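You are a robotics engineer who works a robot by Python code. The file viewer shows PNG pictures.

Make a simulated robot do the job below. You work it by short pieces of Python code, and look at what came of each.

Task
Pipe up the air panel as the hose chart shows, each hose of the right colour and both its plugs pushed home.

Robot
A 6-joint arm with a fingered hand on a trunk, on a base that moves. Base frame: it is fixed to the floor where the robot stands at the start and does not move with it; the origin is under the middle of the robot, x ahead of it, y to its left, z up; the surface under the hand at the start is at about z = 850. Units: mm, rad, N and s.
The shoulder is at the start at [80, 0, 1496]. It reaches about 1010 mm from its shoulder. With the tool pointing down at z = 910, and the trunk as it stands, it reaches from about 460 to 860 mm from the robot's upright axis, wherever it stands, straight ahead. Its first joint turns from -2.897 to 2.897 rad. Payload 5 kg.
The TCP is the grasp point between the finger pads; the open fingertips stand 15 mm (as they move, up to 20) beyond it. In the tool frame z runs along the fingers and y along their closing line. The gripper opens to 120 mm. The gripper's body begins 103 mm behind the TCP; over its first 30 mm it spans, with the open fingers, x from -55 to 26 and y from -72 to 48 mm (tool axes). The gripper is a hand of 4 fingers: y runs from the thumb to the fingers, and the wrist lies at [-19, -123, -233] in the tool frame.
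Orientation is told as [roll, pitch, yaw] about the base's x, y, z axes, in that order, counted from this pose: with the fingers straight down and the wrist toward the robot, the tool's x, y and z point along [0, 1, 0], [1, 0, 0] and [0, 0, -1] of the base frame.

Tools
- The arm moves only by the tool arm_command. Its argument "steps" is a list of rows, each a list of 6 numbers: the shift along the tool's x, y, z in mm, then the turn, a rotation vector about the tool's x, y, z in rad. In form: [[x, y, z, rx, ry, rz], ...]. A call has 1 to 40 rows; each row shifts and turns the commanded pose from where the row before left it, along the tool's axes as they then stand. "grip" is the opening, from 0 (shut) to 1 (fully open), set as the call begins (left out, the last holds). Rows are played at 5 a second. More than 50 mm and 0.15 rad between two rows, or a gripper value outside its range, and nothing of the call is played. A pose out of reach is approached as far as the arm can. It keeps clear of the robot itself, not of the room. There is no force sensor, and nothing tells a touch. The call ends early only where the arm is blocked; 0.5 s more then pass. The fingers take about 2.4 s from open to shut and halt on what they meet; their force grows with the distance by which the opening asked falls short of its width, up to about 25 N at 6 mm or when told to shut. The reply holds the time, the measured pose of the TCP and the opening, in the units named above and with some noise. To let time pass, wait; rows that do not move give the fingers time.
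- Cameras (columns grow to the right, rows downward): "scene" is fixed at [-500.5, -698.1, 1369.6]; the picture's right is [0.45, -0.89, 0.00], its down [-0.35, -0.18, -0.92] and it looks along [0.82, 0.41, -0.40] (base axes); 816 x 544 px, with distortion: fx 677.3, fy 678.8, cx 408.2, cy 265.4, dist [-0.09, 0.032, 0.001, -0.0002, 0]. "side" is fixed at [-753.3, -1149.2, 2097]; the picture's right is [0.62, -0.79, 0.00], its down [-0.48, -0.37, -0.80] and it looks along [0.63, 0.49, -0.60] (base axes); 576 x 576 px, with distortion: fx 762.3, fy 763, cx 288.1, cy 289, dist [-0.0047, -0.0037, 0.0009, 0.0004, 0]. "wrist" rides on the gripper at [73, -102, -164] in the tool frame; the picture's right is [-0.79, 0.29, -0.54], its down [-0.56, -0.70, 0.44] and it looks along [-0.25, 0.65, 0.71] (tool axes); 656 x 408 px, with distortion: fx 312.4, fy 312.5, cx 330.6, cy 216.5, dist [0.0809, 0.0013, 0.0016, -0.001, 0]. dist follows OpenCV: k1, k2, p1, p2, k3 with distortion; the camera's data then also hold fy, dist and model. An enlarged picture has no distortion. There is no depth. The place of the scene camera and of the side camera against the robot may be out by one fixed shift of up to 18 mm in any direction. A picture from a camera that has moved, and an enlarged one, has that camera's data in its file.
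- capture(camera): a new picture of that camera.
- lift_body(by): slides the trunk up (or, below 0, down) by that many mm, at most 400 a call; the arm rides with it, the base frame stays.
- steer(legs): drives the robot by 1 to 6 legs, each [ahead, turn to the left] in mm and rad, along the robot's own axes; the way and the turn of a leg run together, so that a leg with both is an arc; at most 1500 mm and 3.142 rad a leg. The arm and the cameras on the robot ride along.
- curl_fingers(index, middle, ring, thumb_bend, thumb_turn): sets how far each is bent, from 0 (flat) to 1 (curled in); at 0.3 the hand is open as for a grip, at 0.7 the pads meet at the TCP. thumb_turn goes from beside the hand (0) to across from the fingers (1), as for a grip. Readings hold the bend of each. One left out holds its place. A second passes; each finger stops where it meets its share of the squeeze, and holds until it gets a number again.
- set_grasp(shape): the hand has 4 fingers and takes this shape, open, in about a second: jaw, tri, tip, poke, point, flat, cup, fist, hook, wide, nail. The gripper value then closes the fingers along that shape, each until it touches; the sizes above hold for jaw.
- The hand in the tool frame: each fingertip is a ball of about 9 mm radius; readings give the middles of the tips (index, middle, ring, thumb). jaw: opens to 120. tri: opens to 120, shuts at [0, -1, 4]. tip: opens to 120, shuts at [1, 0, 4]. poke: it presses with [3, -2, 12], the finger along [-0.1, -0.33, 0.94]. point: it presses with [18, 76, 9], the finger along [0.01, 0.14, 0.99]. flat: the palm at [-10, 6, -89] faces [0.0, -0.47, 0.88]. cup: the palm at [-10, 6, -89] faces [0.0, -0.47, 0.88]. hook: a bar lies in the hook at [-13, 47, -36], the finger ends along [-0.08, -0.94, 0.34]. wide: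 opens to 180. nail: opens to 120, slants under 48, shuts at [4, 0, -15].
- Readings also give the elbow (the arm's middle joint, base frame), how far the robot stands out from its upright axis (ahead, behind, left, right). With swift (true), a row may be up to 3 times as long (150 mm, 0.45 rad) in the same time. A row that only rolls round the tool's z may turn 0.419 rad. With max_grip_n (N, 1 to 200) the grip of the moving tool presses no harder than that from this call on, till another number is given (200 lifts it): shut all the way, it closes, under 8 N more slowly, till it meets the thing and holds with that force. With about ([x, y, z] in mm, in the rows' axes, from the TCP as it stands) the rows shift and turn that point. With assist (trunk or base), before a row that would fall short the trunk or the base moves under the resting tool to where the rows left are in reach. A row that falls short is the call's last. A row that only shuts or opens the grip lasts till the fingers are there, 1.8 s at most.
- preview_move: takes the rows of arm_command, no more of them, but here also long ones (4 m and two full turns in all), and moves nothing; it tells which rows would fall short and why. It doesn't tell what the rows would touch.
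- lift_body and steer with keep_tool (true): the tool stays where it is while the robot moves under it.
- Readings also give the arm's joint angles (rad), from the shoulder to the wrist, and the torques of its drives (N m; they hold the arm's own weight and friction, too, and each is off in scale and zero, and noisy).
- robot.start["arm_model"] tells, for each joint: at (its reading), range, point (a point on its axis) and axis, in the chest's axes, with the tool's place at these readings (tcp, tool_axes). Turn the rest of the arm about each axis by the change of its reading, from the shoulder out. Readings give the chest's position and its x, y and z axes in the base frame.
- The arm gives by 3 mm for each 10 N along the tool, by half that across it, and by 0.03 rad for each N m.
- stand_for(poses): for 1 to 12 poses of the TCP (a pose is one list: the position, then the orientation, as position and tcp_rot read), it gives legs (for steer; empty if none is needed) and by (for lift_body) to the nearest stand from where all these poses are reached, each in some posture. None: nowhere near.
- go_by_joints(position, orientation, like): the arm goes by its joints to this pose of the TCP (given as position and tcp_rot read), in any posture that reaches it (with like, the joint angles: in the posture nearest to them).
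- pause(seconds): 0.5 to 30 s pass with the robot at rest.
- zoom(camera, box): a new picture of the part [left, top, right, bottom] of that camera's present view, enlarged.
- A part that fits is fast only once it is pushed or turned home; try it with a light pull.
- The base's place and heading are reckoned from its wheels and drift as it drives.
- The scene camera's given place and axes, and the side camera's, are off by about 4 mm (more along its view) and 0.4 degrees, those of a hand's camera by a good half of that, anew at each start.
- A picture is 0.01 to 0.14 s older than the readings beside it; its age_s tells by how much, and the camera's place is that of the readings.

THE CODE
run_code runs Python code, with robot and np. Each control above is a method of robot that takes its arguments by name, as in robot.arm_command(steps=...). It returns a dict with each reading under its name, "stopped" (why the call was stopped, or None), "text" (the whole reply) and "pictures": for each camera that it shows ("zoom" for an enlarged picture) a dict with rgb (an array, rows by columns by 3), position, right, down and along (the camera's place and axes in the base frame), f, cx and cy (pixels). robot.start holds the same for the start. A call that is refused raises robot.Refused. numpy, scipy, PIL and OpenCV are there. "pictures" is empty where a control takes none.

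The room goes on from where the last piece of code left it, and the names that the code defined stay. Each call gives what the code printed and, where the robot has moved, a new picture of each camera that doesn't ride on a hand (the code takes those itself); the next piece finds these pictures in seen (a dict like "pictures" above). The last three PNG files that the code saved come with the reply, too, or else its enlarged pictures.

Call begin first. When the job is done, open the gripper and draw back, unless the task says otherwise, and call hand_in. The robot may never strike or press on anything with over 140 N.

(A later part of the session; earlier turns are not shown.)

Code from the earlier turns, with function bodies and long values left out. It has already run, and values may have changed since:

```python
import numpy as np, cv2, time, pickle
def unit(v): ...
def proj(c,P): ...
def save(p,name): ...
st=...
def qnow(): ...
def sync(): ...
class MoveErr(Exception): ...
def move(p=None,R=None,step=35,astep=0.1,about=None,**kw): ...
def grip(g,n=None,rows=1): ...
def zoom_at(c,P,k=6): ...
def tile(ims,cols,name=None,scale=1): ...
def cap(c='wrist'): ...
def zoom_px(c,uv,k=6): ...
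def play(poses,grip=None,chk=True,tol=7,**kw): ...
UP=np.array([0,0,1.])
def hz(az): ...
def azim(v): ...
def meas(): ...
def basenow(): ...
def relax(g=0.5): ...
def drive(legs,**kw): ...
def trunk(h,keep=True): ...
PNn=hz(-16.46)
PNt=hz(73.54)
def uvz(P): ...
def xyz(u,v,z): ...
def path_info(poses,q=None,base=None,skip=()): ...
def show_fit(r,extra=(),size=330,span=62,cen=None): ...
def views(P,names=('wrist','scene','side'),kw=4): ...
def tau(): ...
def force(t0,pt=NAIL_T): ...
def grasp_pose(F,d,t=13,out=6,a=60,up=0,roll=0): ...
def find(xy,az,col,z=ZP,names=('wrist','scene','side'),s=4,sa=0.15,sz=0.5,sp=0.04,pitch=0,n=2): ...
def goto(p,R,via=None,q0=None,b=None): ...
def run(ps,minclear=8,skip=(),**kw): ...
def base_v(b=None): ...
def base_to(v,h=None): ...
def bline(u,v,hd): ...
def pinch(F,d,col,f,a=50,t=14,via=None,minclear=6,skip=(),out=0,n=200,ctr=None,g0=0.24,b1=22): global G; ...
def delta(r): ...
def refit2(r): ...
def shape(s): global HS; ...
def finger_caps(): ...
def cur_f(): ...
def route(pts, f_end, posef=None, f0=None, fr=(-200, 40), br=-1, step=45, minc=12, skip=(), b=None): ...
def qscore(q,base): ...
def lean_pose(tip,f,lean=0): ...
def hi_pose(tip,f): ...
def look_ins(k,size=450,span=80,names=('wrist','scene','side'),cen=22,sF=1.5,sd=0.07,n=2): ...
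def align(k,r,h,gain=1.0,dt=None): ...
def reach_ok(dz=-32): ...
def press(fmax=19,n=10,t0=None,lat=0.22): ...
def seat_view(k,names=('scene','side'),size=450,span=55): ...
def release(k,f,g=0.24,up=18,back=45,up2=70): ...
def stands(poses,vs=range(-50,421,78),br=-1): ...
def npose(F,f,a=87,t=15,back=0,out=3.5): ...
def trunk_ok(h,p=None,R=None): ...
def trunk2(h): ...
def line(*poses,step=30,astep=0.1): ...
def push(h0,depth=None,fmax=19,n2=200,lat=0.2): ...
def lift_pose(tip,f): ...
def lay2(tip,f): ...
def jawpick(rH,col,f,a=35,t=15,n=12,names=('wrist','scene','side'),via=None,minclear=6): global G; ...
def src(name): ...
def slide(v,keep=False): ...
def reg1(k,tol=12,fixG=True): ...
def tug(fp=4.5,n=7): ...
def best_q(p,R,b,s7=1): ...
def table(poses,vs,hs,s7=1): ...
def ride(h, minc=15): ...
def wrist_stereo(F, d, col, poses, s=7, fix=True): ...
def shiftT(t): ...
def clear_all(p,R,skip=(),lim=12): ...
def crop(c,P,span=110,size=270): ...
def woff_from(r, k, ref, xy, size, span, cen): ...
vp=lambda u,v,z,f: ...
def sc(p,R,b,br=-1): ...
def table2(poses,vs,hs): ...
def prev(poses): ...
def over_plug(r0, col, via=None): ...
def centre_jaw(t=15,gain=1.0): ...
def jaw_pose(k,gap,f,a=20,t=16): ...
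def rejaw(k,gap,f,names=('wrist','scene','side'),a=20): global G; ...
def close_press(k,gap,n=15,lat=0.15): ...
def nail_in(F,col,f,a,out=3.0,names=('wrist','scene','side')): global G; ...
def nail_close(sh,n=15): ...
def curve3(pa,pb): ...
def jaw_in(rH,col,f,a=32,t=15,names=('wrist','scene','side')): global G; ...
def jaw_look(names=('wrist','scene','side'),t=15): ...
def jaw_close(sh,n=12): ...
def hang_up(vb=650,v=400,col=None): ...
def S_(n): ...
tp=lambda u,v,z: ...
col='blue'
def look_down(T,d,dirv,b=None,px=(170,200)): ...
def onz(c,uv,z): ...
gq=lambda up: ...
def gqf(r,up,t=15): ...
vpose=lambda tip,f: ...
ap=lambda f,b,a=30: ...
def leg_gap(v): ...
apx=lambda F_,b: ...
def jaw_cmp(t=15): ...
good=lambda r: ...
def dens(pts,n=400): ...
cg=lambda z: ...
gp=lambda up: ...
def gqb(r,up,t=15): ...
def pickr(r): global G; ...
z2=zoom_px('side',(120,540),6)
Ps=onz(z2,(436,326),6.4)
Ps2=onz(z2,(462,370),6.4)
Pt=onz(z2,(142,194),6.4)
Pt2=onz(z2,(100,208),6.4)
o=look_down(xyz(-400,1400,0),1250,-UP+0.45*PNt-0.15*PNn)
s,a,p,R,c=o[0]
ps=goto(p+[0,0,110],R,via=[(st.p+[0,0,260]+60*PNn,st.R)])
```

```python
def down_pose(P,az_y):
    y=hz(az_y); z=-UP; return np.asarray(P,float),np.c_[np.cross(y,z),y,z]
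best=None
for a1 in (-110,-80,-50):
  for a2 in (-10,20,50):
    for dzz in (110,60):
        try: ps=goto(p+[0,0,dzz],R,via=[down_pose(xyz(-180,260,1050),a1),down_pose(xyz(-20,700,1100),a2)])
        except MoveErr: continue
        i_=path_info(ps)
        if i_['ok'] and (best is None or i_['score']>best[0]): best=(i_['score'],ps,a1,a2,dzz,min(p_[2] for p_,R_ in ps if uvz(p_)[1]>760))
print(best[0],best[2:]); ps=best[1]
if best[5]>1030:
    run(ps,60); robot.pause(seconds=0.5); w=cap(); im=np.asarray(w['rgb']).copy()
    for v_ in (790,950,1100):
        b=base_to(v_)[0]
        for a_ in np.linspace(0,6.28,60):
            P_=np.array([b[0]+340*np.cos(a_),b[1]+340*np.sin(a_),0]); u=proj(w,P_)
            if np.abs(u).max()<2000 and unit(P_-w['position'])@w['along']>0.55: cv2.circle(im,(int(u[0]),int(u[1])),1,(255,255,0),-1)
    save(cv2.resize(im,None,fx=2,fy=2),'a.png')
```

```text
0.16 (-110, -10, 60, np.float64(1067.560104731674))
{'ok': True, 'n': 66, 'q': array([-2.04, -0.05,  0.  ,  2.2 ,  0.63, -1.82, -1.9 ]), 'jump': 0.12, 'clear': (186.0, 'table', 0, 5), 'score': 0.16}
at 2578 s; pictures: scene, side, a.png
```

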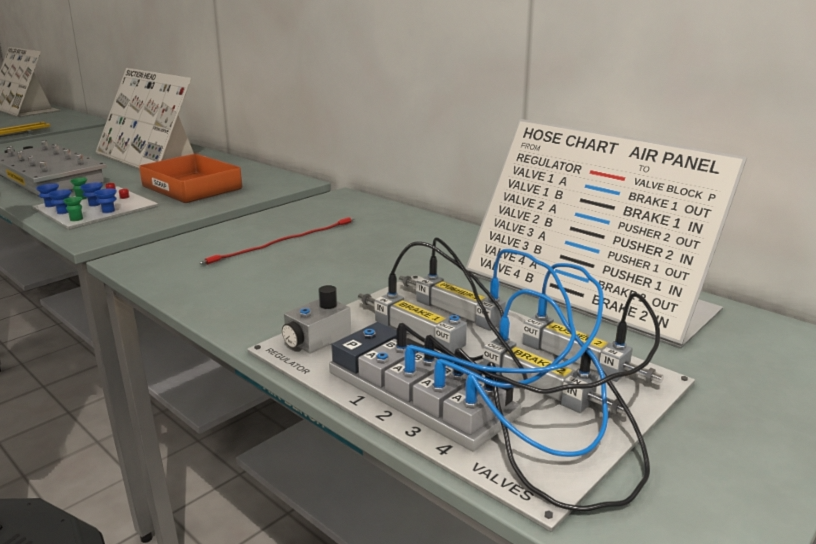

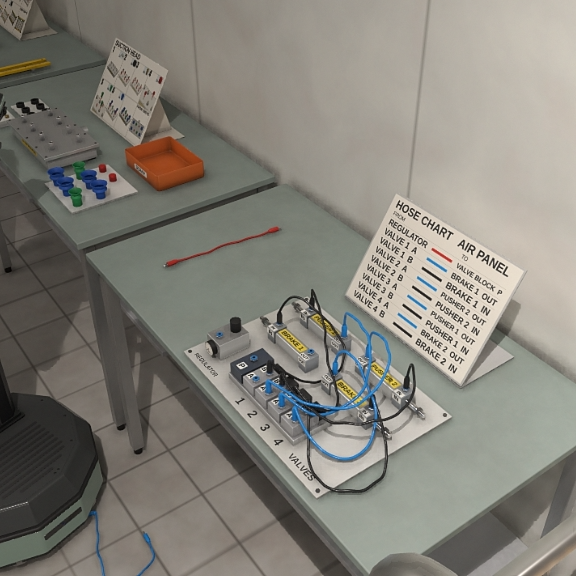

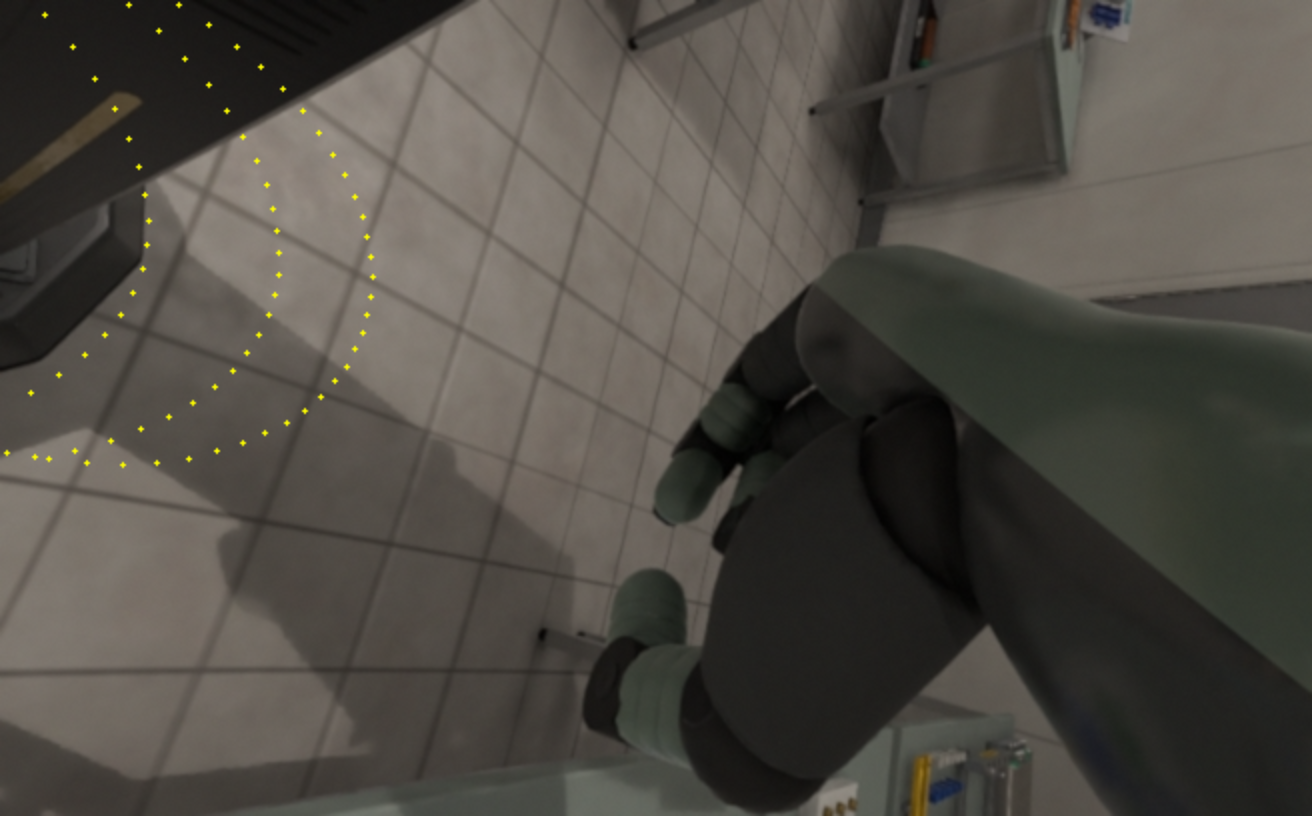

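```python
print(uvz(onz(w,(316,23),0)),uvz(onz(w,(271,317),0)))
run(ps[::-1][1:50],60); print(uvz(st.p))
Pc=Pt+31*hz(151)
def fl_pose(F,az,up,rev,t=15):
    d=hz(az); F=np.r_[F[:2],6.4]
    return grasp_pose(F-2*t*d,-d,t,2.9,90,up=up) if rev else grasp_pose(F,d,t,2.9,90,up=up)
for nm,az_,rev in (('rev151',151,True),('rev95',95,True),('rev80',80,True),('std95',95,False),('std80',80,False),('std60',60,False)):
    print(nm,[[min(sc(*fl_pose(Pc,az_,up,rev),base_to(v_,h_)[0]) for up in (0,60)) for h_ in (790,830)] for v_ in (1000,1050,1100,1150)])
```

```text
[-1623.61  1887.78     0.  ] [ -30.45 2101.12    0.  ]
{'ok': True, 'n': 49, 'q': array([-0.62,  0.1 ,  0.  ,  2.02, -0.24, -1.57,  0.38]), 'jump': 0.05, 'clear': (212.9, 'table', 0, 48), 'score': 0.16}
[ -80.61  378.15 1057.56]
rev151 [[0.2, 0.26], [0.4, 0.47], [0.63, 0.4], [0.44, -9]]
rev95 [[0.3, 0.26], [0.32, -9], [-9, -9], [-9, -9]]
rev80 [[0.21, -9], [-0.01, -9], [-9, -9], [-9, -9]]
std95 [[0.49, 0.21], [0.21, -9], [-9, -9], [-9, -9]]
std80 [[0.62, 0.42], [0.44, -9], [-9, -9], [-9, -9]]
std60 [[0.4, 0.48], [0.65, 0.38], [0.4, -9], [-9, -9]]
at 2589 s; pictures: scene, side
```

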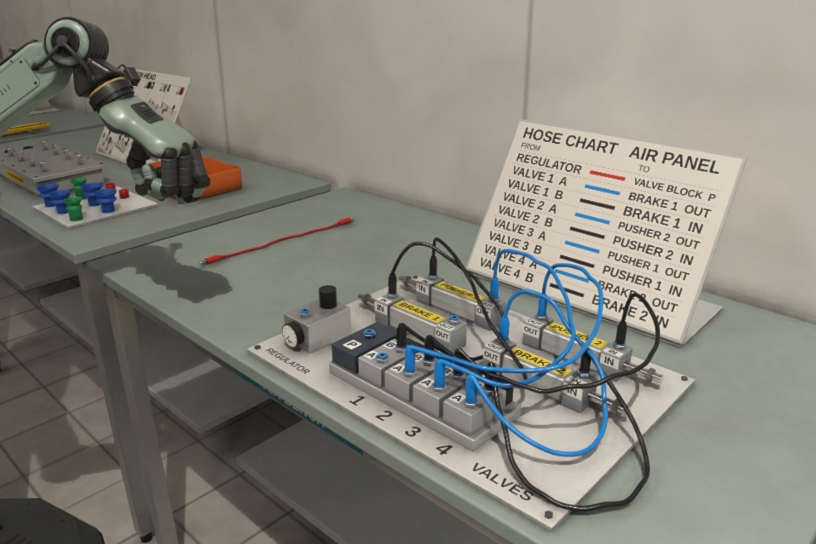

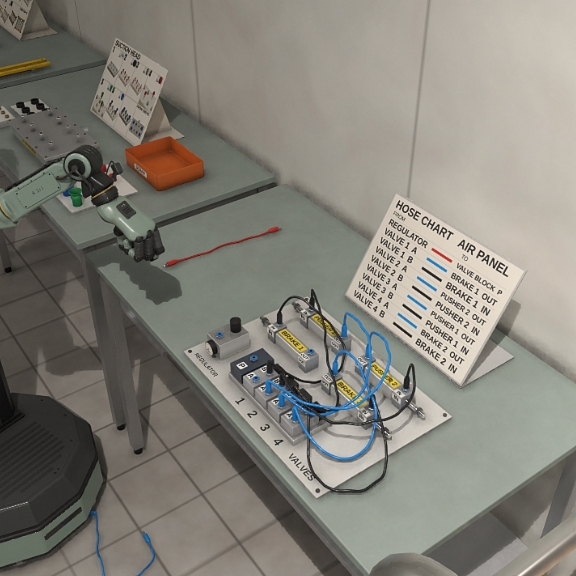

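```python
print(leg_gap(1030)); drive([[float(base_to(1030)[1]),0]],keep_tool=False); print(base_v(),uvz(st.p))
z2=zoom_px('side',(92,515),6); save(z2,'a.png')
```

```text
427.8096698250727
[41.8, 812.0, -1.737] None 
1030.112546717236 [-145.63  616.42 1056.5 ]
at 2591 s; pictures: scene, side, a.png
```

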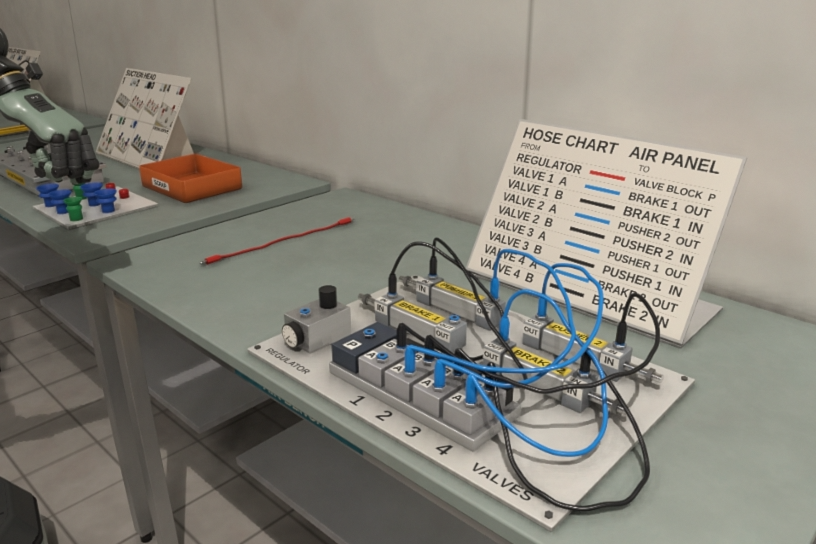

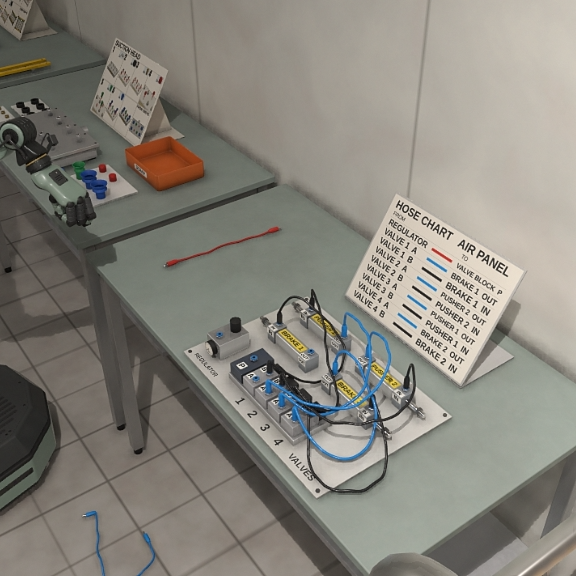

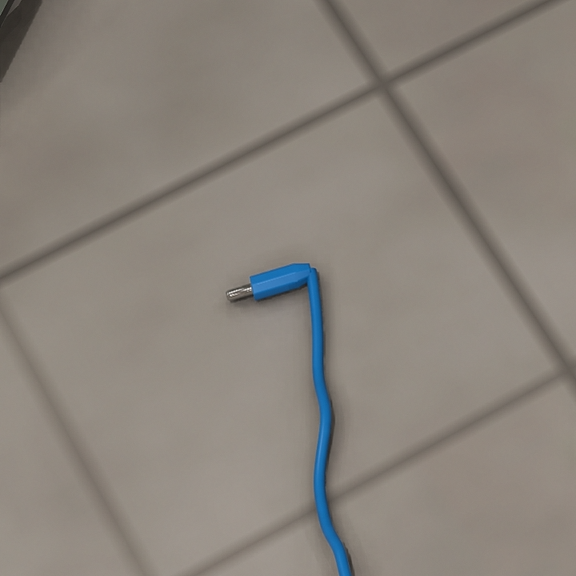

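```python
rF=find(onz(z2,(254,288),6.4)[:2],azim(onz(z2,(254,288),6.4)-onz(z2,(313,273),6.4)),col,z=6.4,names=('side',),s=2,sa=0.05,n=2)
TL=rF['F']-31*rF['d']; print(uvz(TL),azim(onz(z2,(320,380),3)-TL))
grip(0.85,n=200,rows=9); TH=np.array(st.r['fingertips'][3]); Rg=down_pose([0,0,0],-70)[1]
tp=lambda az,rad,z:(np.r_[TL[:2],z]+rad*hz(az)-Rg@TH,Rg)
H=805; print([sc(*tp(a_,38,11),base_to(base_v(),H)[0]) for a_ in (180,140,100)])
dz=basenow()[3]-H; p,R=tp(180,38,100)
run(goto(p+[0,0,dz],R),40); ride(H,40)
print(prev(line(tp(180,38,100),tp(180,38,9),tp(140,38,9),tp(95,38,9),step=20)))
run(line(tp(180,38,45))); robot.pause(seconds=0.5)
p,R=meas(); cs=views(TL,('side','wrist'),kw=2); ims=[]
for c in cs:
    im=np.asarray(c['rgb']).copy()
    for P_,colr in ((p+R@TH,(255,0,255)),(np.r_[(p+R@TH)[:2],10],(0,255,0)),(TL,(255,255,0))):
        u=proj(c,P_); cv2.circle(im,(int(u[0]),int(u[1])),int(9*c['f']/np.linalg.norm(P_-c['position'])),colr,1,cv2.LINE_AA)
    ims.append(im)
tile(ims,2,'a.png')
```

```text
found [ 63.29 330.85   6.26] az 147.9 pitch -1.0 [(181, 184)]
[-275.13  582.04    6.78] -126.31444874302247
[0.4, 0.4, 0.39]
{'ok': True, 'n': 10, 'q': array([-0.15,  0.  ,  0.  ,  1.5 ,  0.17, -0.88, -0.29]), 'jump': 0.08, 'clear': (129.6, 'table', 2, 5), 'score': 0.48}
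ride clear (142.6, 'table', 4)
would fall short: row 7, 8, 9, 10 (row 7: the arm would meet the robot's body; short by 12.0 mm and 0.0 rad; the last pose is in reach with the trunk moved by 50.0 mm; with assist the robot looks for a place from which the rows ar
{'ok': True, 'n': 2, 'q': array([-0.15,  0.04,  0.  ,  1.29,  0.21, -0.71, -0.34]), 'jump': 0.11, 'clear': (141.9, 'table', 4, 1), 'score': 0.51}
at 2608 s; pictures: scene, side, a.png
```

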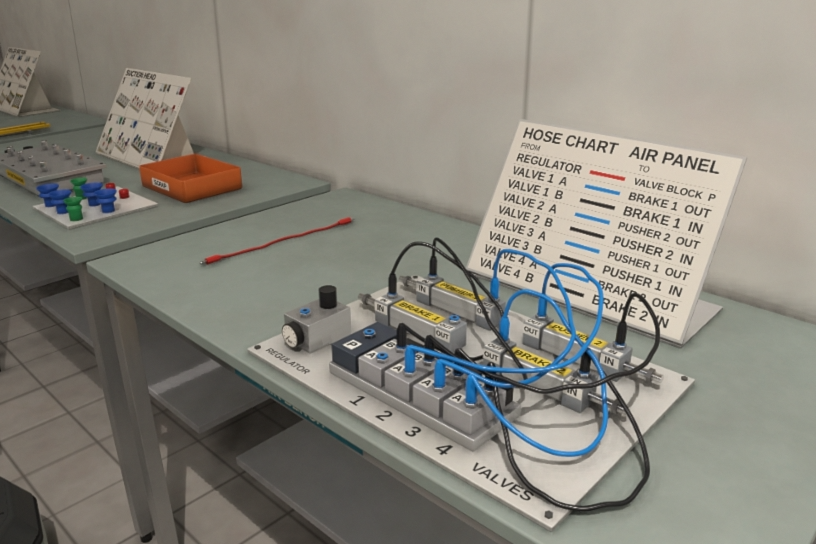

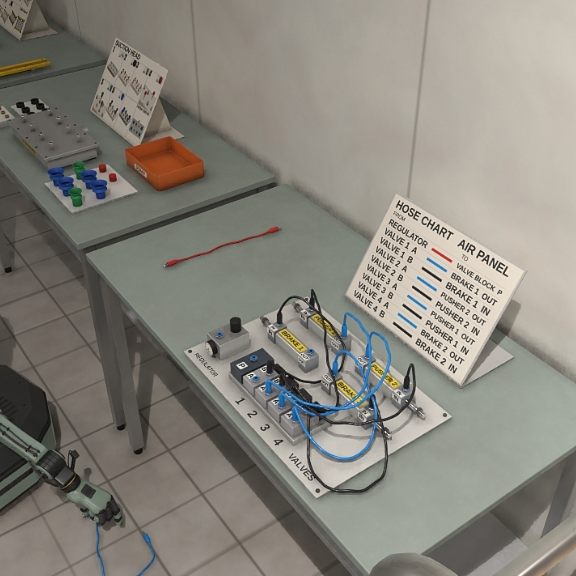

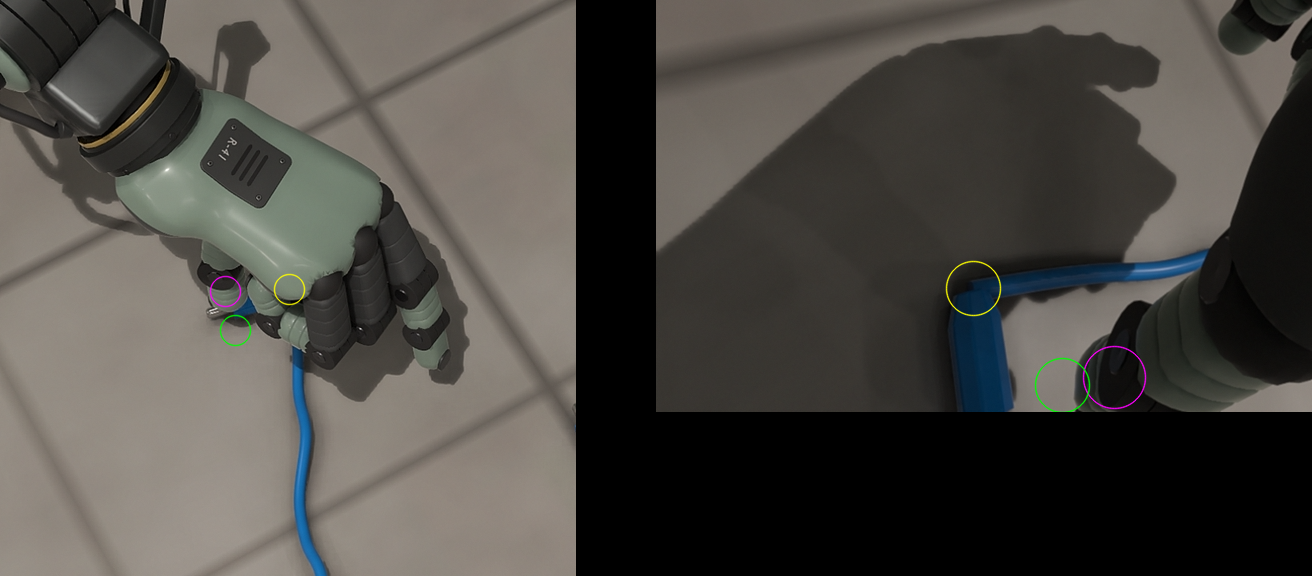

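```python
trunk(838); pv=prev(line(tp(180,38,7),tp(140,38,9),tp(90,38,9),step=20)); print(pv)
assert pv.startswith('every')
move(*tp(180,38,20),step=10); relax(0.5); t0=tau()
for z in (16,14,12.5,11,10,9,8,7):
    move(*tp(180,38,z),step=3); f_=force(t0,TH)
    if f_[2]>2.2: break
print(z,f_); z+=1.8
play(line(*[tp(a_,38,z) for a_ in np.arange(180,84,-8)],step=6)); move(*tp(92,44,z+40),step=12); move(*tp(92,44,130),step=25)
w=cap(); z3=zoom_at('wrist',TL,2.5); z2=zoom_at('side',TL,6); tile([z2,z3],2,'a.png')
```

```text
every row is in reach
fingertips at the last pose, as now bent (base frame): [[124.0, 212.0, 7.0], [100.0, 272.0, 67.0], [77.0, 272.0, 77.0], [99.0, 330.0, 8.0]]
8 [ 0.91 -0.06  3.17]
at 2620 s; pictures: scene, side, a.png
```

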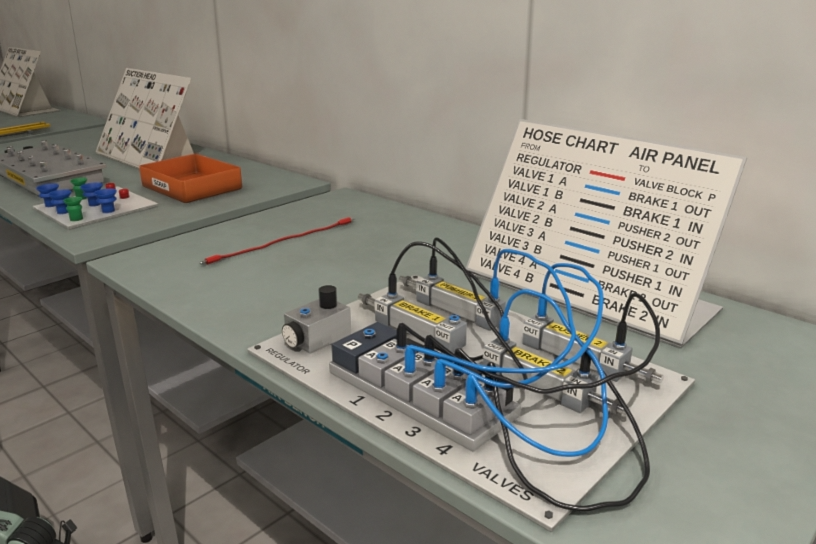

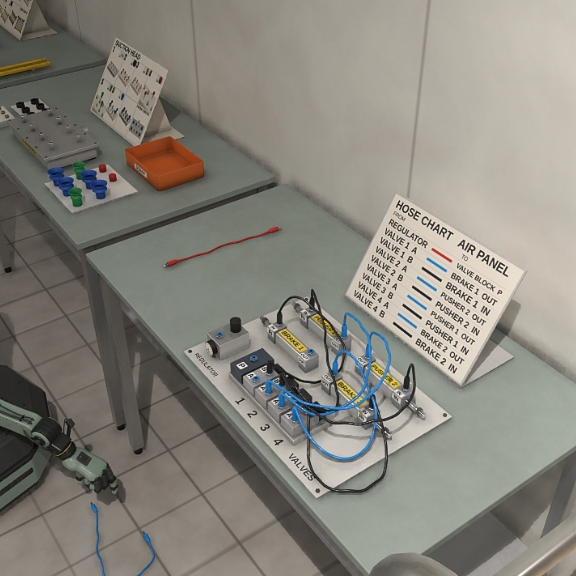

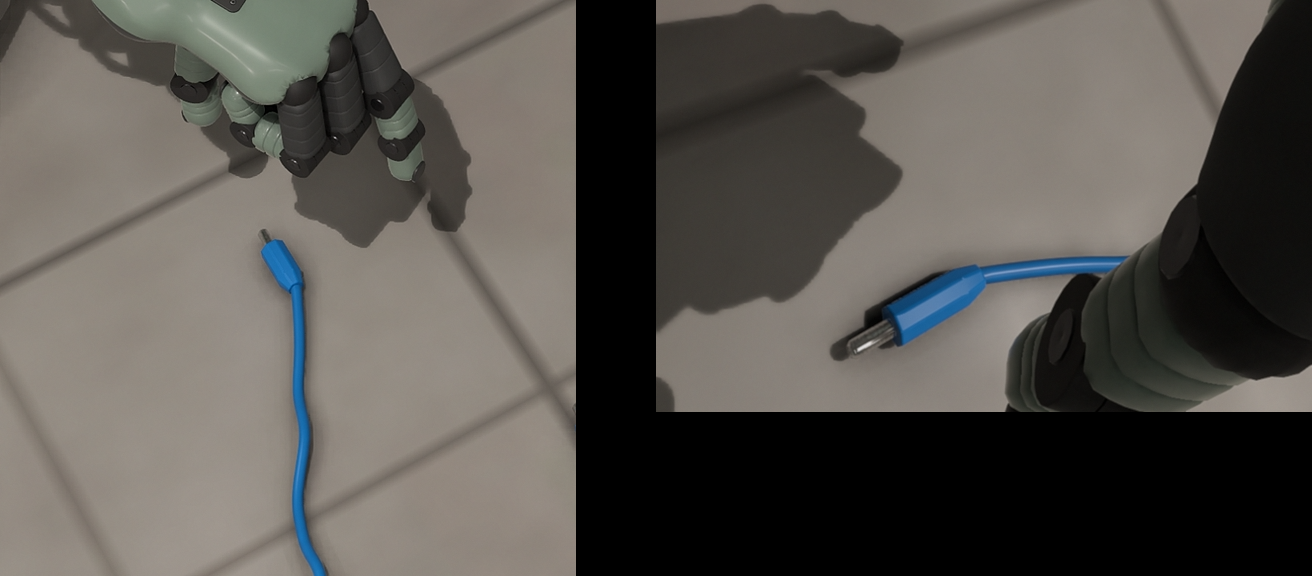

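```python
for n in ['find','pickv','fl_pose','grasp_pose','over_plug','setG','vp','vpose','ins_pose','ride','drive','leg_gap','base_to','slide']:
    try: S_(n)
    except Exception as e: print(n,e)
print(meas(), st.r.get('time'))
```

```text
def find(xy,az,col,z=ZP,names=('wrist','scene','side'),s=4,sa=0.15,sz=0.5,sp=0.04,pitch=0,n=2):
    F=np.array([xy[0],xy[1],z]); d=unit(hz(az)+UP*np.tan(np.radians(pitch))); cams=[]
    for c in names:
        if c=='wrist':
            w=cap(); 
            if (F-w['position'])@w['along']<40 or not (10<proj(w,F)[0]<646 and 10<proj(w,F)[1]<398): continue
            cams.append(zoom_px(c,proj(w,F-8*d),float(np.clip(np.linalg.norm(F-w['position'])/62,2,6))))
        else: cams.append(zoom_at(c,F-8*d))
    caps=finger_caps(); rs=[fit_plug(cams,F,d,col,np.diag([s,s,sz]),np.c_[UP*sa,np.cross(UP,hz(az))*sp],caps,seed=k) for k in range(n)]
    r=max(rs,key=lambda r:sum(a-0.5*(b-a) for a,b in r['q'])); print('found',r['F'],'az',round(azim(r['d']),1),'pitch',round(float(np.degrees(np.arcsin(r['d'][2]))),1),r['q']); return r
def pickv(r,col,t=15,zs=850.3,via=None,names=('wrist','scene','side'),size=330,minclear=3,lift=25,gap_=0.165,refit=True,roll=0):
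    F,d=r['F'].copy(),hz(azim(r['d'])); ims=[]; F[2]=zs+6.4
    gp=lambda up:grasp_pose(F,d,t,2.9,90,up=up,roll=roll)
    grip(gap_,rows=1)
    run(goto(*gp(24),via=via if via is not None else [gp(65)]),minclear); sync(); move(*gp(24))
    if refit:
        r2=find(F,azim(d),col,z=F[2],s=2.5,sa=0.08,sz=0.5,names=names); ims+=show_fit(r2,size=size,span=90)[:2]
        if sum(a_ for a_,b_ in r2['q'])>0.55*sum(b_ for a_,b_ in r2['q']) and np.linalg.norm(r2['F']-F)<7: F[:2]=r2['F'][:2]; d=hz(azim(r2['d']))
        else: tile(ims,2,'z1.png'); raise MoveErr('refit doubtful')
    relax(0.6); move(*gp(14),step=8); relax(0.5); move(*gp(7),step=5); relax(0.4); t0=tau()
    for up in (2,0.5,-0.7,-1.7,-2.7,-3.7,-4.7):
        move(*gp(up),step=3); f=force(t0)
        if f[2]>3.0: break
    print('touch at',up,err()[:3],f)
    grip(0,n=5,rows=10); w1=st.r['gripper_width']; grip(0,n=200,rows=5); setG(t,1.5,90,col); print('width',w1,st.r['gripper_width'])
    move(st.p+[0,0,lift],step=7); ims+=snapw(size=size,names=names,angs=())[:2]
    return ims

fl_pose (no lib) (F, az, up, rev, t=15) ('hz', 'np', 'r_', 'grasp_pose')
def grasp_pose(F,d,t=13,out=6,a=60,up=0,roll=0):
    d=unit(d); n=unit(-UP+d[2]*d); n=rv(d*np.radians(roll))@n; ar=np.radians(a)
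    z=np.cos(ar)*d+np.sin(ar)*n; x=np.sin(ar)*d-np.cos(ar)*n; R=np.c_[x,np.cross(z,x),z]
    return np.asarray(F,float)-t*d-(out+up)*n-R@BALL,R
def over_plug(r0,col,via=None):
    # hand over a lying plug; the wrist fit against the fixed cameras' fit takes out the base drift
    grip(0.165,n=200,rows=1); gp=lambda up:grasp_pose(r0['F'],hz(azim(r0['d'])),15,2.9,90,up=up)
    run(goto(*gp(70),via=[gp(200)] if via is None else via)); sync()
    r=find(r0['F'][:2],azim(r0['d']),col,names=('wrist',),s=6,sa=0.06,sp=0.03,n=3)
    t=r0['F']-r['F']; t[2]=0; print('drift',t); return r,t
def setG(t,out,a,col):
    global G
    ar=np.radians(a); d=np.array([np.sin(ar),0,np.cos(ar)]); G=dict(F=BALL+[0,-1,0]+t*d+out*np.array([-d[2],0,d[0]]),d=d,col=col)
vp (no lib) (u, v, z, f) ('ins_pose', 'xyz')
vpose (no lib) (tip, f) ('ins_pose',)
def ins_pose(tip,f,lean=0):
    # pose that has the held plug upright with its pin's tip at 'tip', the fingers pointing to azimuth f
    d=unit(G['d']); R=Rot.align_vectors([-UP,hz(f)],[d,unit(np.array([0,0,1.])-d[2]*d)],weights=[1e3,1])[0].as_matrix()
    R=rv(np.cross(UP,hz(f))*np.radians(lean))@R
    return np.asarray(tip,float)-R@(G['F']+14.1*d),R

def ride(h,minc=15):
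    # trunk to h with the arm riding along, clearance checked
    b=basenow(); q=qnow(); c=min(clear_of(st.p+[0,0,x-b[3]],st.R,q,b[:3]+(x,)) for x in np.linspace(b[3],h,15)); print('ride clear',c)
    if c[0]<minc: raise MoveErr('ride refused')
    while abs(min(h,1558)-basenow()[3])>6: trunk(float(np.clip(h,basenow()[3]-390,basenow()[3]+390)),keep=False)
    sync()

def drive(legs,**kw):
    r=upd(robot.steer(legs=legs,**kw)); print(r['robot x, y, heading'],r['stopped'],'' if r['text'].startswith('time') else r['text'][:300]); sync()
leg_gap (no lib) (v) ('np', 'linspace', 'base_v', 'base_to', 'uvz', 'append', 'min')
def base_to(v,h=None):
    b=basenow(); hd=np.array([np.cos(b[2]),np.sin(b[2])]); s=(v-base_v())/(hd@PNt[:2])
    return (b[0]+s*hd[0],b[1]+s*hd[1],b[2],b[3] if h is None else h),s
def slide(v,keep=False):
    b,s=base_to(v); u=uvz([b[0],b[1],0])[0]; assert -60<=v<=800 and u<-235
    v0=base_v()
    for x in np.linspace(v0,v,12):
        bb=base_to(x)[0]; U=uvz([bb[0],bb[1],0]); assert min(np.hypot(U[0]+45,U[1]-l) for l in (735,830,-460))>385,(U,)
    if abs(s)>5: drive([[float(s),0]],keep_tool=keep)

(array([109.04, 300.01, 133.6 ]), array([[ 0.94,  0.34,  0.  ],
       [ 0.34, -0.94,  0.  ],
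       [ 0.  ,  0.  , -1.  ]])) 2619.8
at 2620 s; pictures: none, as the robot has not moved
```

```python
print(TL, uvz(TL), basenow(), base_v())
grip(0.165,n=200,rows=4)
w=cap()
print(proj(w,TL))
zs=zoom_at('side',np.array([TL[0],TL[1],6.4]))
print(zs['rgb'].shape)
tile([w['rgb'],zs['rgb']],2,'z1.png')
for n in ['zoom_at','zoom_px','tile','cap','show_fit','onz','goto','run','line','cart','prev','move','play']:
    try: S_(n)
    except Exception as e: print(n,e)
```

```text
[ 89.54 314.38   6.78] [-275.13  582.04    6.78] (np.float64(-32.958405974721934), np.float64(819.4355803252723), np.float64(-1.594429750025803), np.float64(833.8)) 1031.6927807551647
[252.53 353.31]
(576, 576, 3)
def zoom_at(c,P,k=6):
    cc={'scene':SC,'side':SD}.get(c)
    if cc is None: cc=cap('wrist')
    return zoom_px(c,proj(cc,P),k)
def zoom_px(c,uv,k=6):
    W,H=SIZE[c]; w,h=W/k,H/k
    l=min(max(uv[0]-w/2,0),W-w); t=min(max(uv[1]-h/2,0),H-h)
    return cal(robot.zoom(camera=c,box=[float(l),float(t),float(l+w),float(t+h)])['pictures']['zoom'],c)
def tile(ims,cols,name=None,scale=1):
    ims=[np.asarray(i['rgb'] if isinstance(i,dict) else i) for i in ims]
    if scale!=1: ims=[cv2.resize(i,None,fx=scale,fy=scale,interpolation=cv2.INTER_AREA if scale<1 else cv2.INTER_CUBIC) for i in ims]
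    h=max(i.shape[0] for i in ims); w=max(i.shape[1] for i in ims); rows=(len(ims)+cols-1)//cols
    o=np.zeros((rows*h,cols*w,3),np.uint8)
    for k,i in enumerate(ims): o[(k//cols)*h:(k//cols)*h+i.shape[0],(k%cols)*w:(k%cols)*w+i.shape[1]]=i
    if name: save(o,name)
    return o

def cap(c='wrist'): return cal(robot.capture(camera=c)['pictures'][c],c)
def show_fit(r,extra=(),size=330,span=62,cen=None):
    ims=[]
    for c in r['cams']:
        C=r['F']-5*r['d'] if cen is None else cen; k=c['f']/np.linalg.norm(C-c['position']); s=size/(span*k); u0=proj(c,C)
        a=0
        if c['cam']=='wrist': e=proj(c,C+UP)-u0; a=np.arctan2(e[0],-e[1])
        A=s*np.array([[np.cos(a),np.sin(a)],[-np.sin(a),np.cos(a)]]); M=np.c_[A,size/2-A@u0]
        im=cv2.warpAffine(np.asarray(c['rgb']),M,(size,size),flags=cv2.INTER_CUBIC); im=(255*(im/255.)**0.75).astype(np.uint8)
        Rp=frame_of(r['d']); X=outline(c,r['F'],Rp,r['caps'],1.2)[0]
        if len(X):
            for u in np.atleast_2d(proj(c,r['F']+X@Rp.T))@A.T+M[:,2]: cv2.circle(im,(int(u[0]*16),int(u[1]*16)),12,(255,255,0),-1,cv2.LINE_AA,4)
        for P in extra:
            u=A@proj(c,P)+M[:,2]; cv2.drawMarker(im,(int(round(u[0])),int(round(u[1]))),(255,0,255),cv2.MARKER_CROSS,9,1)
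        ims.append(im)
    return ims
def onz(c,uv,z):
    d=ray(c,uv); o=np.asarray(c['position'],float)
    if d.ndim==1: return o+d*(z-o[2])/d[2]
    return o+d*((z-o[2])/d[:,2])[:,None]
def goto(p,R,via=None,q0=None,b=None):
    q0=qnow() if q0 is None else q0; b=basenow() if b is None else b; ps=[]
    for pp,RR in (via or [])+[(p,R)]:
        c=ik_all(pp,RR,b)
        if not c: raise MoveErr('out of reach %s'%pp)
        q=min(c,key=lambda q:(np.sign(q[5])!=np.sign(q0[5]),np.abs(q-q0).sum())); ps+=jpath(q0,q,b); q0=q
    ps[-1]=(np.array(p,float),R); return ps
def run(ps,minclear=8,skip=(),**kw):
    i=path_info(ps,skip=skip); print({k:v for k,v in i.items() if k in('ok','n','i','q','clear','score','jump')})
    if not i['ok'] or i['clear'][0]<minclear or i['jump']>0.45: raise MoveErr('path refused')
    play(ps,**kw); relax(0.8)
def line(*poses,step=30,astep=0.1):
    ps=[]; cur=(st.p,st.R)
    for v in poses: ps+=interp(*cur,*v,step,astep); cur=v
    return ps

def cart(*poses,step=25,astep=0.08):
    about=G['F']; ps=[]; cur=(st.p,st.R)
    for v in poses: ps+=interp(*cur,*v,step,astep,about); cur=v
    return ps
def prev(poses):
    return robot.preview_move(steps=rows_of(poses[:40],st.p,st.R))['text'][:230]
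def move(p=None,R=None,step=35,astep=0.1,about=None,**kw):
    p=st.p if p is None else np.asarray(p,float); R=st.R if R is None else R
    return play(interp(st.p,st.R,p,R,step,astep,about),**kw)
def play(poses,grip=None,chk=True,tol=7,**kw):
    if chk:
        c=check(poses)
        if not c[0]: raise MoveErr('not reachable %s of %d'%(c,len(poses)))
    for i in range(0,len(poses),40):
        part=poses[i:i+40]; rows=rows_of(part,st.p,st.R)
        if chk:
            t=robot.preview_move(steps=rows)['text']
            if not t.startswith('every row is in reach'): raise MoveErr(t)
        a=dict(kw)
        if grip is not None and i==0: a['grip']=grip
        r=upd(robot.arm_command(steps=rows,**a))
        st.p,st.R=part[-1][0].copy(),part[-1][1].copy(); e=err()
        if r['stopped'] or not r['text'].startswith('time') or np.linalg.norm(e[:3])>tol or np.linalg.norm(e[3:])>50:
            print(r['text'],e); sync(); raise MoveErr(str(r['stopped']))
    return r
at 2623 s; pictures: scene, side, z1.png
```

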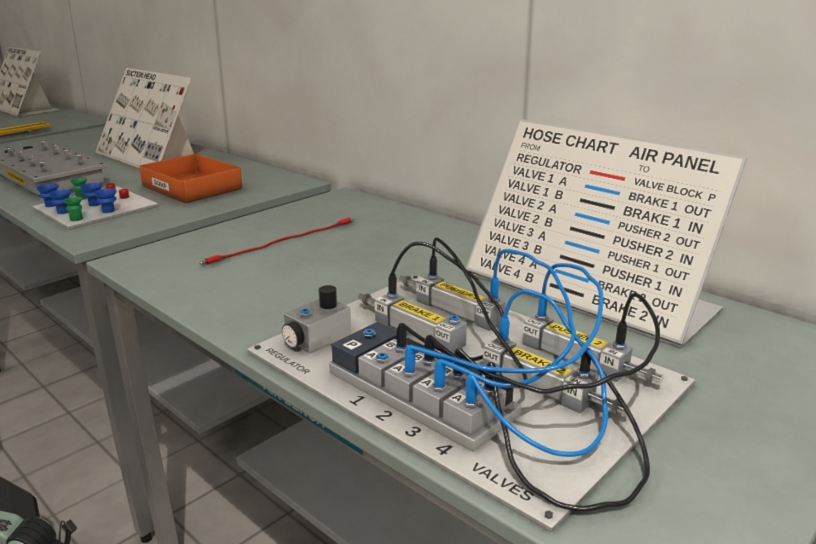

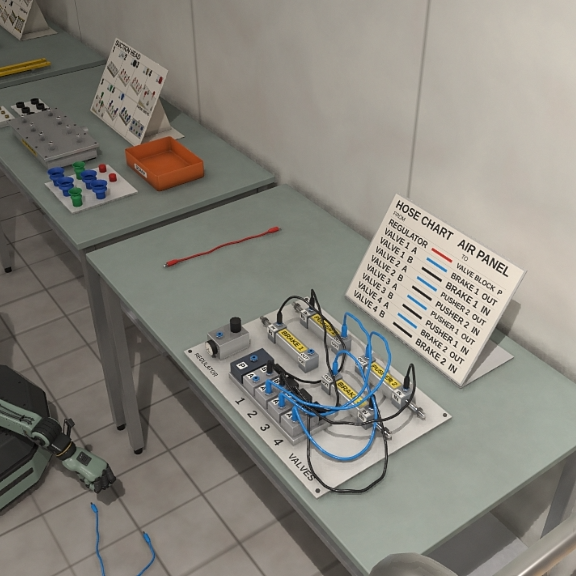

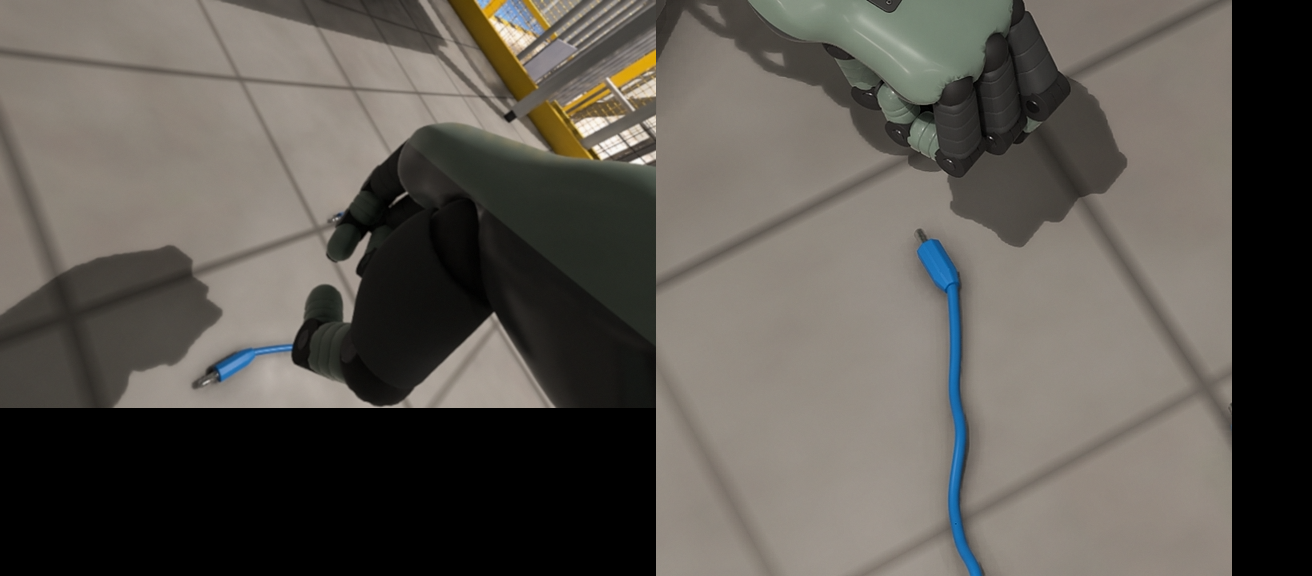

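```python
F0=onz(zs,(272,243),6.4); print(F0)
r0=find(F0[:2],75,col,z=6.4,names=('side',),s=4,sa=0.15,n=3)
rw=find(r0['F'][:2],azim(r0['d']),col,z=6.4,names=('wrist',),s=5,sa=0.12,n=3)
tile(show_fit(r0,size=400,span=90)+show_fit(rw,size=400,span=90),2,'z1.png')
for n in ['sc','path_info','clear_of','clear_all','table2','ik_all','trunk','trunk2','check']:
    try: S_(n)
    except Exception as e: print(n,e)
```

```text
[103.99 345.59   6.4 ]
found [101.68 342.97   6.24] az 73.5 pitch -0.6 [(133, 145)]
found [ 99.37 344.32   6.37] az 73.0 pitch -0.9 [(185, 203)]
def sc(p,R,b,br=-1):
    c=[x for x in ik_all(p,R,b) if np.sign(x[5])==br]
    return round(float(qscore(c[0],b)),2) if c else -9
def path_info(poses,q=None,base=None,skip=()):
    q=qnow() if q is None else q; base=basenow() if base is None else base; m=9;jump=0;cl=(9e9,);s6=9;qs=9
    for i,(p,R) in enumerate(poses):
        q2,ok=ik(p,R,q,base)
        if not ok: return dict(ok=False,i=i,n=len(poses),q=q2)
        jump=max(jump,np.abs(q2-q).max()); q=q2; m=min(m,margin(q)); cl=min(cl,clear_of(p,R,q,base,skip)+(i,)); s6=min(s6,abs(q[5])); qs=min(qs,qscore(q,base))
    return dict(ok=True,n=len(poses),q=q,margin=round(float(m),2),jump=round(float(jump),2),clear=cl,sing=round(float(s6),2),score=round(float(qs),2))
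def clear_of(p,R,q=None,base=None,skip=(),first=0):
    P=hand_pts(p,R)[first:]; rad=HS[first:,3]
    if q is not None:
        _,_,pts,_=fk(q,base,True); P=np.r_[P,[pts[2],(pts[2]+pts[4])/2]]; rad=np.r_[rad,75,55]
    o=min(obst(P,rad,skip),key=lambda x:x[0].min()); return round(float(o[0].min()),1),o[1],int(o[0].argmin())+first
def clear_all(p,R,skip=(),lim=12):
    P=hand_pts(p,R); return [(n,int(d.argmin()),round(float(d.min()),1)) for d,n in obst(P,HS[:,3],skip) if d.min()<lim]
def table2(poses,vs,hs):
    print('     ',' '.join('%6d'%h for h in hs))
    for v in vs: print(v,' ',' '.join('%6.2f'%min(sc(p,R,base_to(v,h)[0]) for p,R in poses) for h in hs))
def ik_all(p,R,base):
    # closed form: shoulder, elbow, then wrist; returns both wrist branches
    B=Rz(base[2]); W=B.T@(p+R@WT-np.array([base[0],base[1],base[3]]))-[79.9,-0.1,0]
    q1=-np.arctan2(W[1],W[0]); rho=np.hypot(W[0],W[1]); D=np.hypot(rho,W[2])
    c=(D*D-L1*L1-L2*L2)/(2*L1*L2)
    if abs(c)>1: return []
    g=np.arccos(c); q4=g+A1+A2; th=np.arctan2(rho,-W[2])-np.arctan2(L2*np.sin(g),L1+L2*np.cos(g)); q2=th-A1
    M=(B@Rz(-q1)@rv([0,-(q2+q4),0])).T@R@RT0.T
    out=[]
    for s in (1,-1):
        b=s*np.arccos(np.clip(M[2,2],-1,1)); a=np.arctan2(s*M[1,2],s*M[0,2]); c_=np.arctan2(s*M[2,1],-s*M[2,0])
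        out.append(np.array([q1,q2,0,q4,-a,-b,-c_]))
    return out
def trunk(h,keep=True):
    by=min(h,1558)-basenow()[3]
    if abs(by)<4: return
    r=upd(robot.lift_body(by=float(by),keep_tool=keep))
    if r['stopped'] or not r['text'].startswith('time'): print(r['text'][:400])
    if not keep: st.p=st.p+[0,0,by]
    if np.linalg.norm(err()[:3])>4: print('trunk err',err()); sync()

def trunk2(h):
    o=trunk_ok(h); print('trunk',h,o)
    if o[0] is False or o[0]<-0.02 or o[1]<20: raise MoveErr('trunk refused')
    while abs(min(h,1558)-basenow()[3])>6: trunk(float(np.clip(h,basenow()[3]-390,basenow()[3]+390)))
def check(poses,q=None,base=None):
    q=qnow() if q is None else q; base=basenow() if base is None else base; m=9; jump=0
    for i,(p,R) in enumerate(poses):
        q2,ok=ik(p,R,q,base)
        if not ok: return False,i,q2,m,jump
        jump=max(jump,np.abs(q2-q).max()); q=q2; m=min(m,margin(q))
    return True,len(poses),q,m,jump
at 2623 s; pictures: z1.png
```

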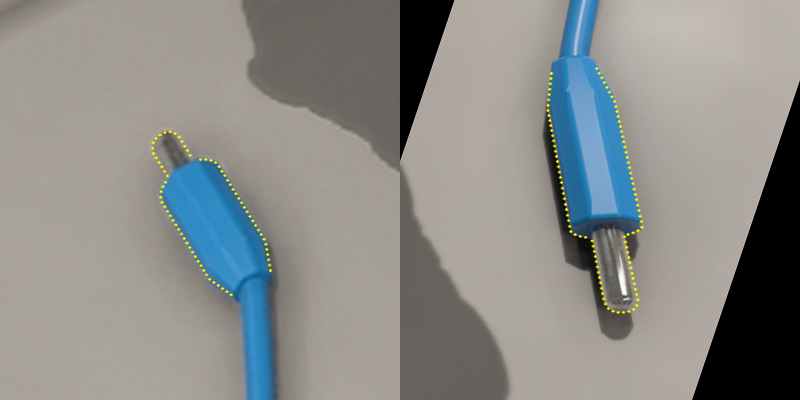

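```python
F=rw['F'].copy(); F[2]=6.4; az=azim(rw['d'])
gp=lambda up:grasp_pose(F,hz(az),15,2.9,90,up=up)
print(gp(0)); print(st.p,st.R,qnow())
table2([gp(0),gp(60)],[1000,1030,1060,1100],[760,790,810,835,860])
for b in (1,-1): print(b,[sc(*gp(u),basenow(),b) for u in (0,60,120)])
ps=line(gp(110),gp(24)); print(path_info(ps)); print(prev(ps+line(gp(0))[-1:]))
```

```text
(array([ 95.33, 326.  ,  -6.4 ]), array([[ 0.29,  0.96,  0.  ],
       [ 0.96, -0.29,  0.  ],
       [ 0.  ,  0.  , -1.  ]]))
[108.45 301.3  133.8 ] [[ 0.94  0.34  0.  ]
 [ 0.34 -0.94  0.  ]
 [ 0.    0.   -1.  ]] [-0.27 -0.09  0.    1.59  0.08 -0.87 -0.13]
         760    790    810    835    860
1000     0.43   0.47   0.50   0.54   0.33
1030     0.59   0.63   0.57   0.39   0.09
1060     0.68   0.56   0.42   0.16  -9.00
1100     0.53   0.31   0.06  -9.00  -9.00
1 [0.39, 0.38, 0.33]
-1 [0.39, 0.73, 0.61]
{'ok': True, 'n': 13, 'q': array([-0.04,  0.18,  0.  ,  0.91,  0.74, -1.01, -1.64]), 'margin': 0.76, 'jump': 0.17, 'clear': (115.5, 'table', 4, 3), 'sing': 0.88, 'score': 0.31}
every row is in reach
fingertips at the last pose, as now bent (base frame): [[120.0, 299.0, 7.0], [92.0, 295.0, 48.0], [79.0, 277.0, 59.0], [84.0, 314.0, 9.0]]
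at 2623 s; pictures: scene, side
```

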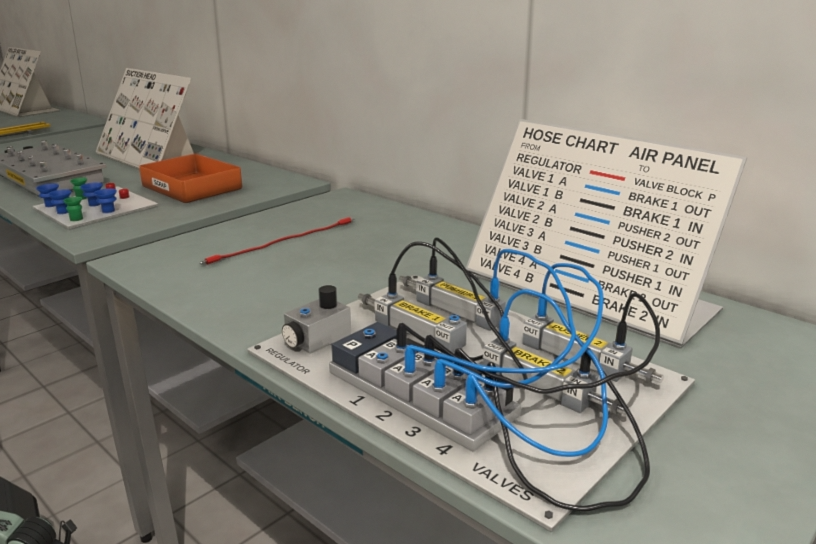

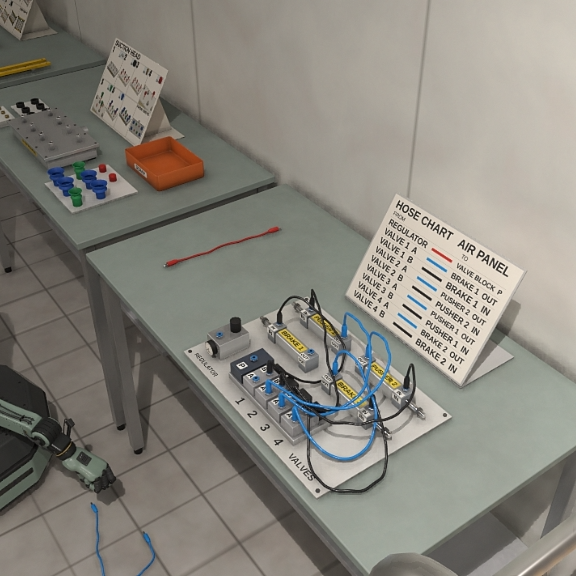

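```python
trunk(812)
print(basenow())
run(line(gp(110),gp(45)),minclear=3); sync(); move(*gp(45))
print(prev(line(gp(-4))))
r=find(F[:2],az,col,z=6.4,names=('wrist',),s=4,sa=0.08,n=3)
w=cap(); draw=w['rgb']
tile(show_fit(r,size=408,span=90)+[w['rgb']],2,'z1.png')
print(st.r['fingertips'],st.r['gripper_width'])
```

```text
(np.float64(-33.580513929542626), np.float64(819.5495175560127), np.float64(-1.594429750025803), np.float64(815.7))
{'ok': True, 'n': 13, 'q': array([-0.04,  0.12,  0.  ,  1.13,  0.69, -1.13, -1.52]), 'jump': 0.16, 'clear': (115.5, 'table', 4, 3), 'score': 0.3}
every row is in reach
fingertips at the last pose, as now bent (base frame): [[121.0, 298.0, 5.0], [94.0, 294.0, 46.0], [81.0, 276.0, 56.0], [85.0, 314.0, 7.0]]
found [ 99.65 344.12   6.69] az 72.1 pitch 1.0 [(121, 142)]
[[4.0, 19.7, -13.8], [-10.6, -4.0, -55.6], [-32.6, -8.1, -65.6], [3.3, -19.4, -16.3]] 19.5
at 2627 s; pictures: scene, side, z1.png
```

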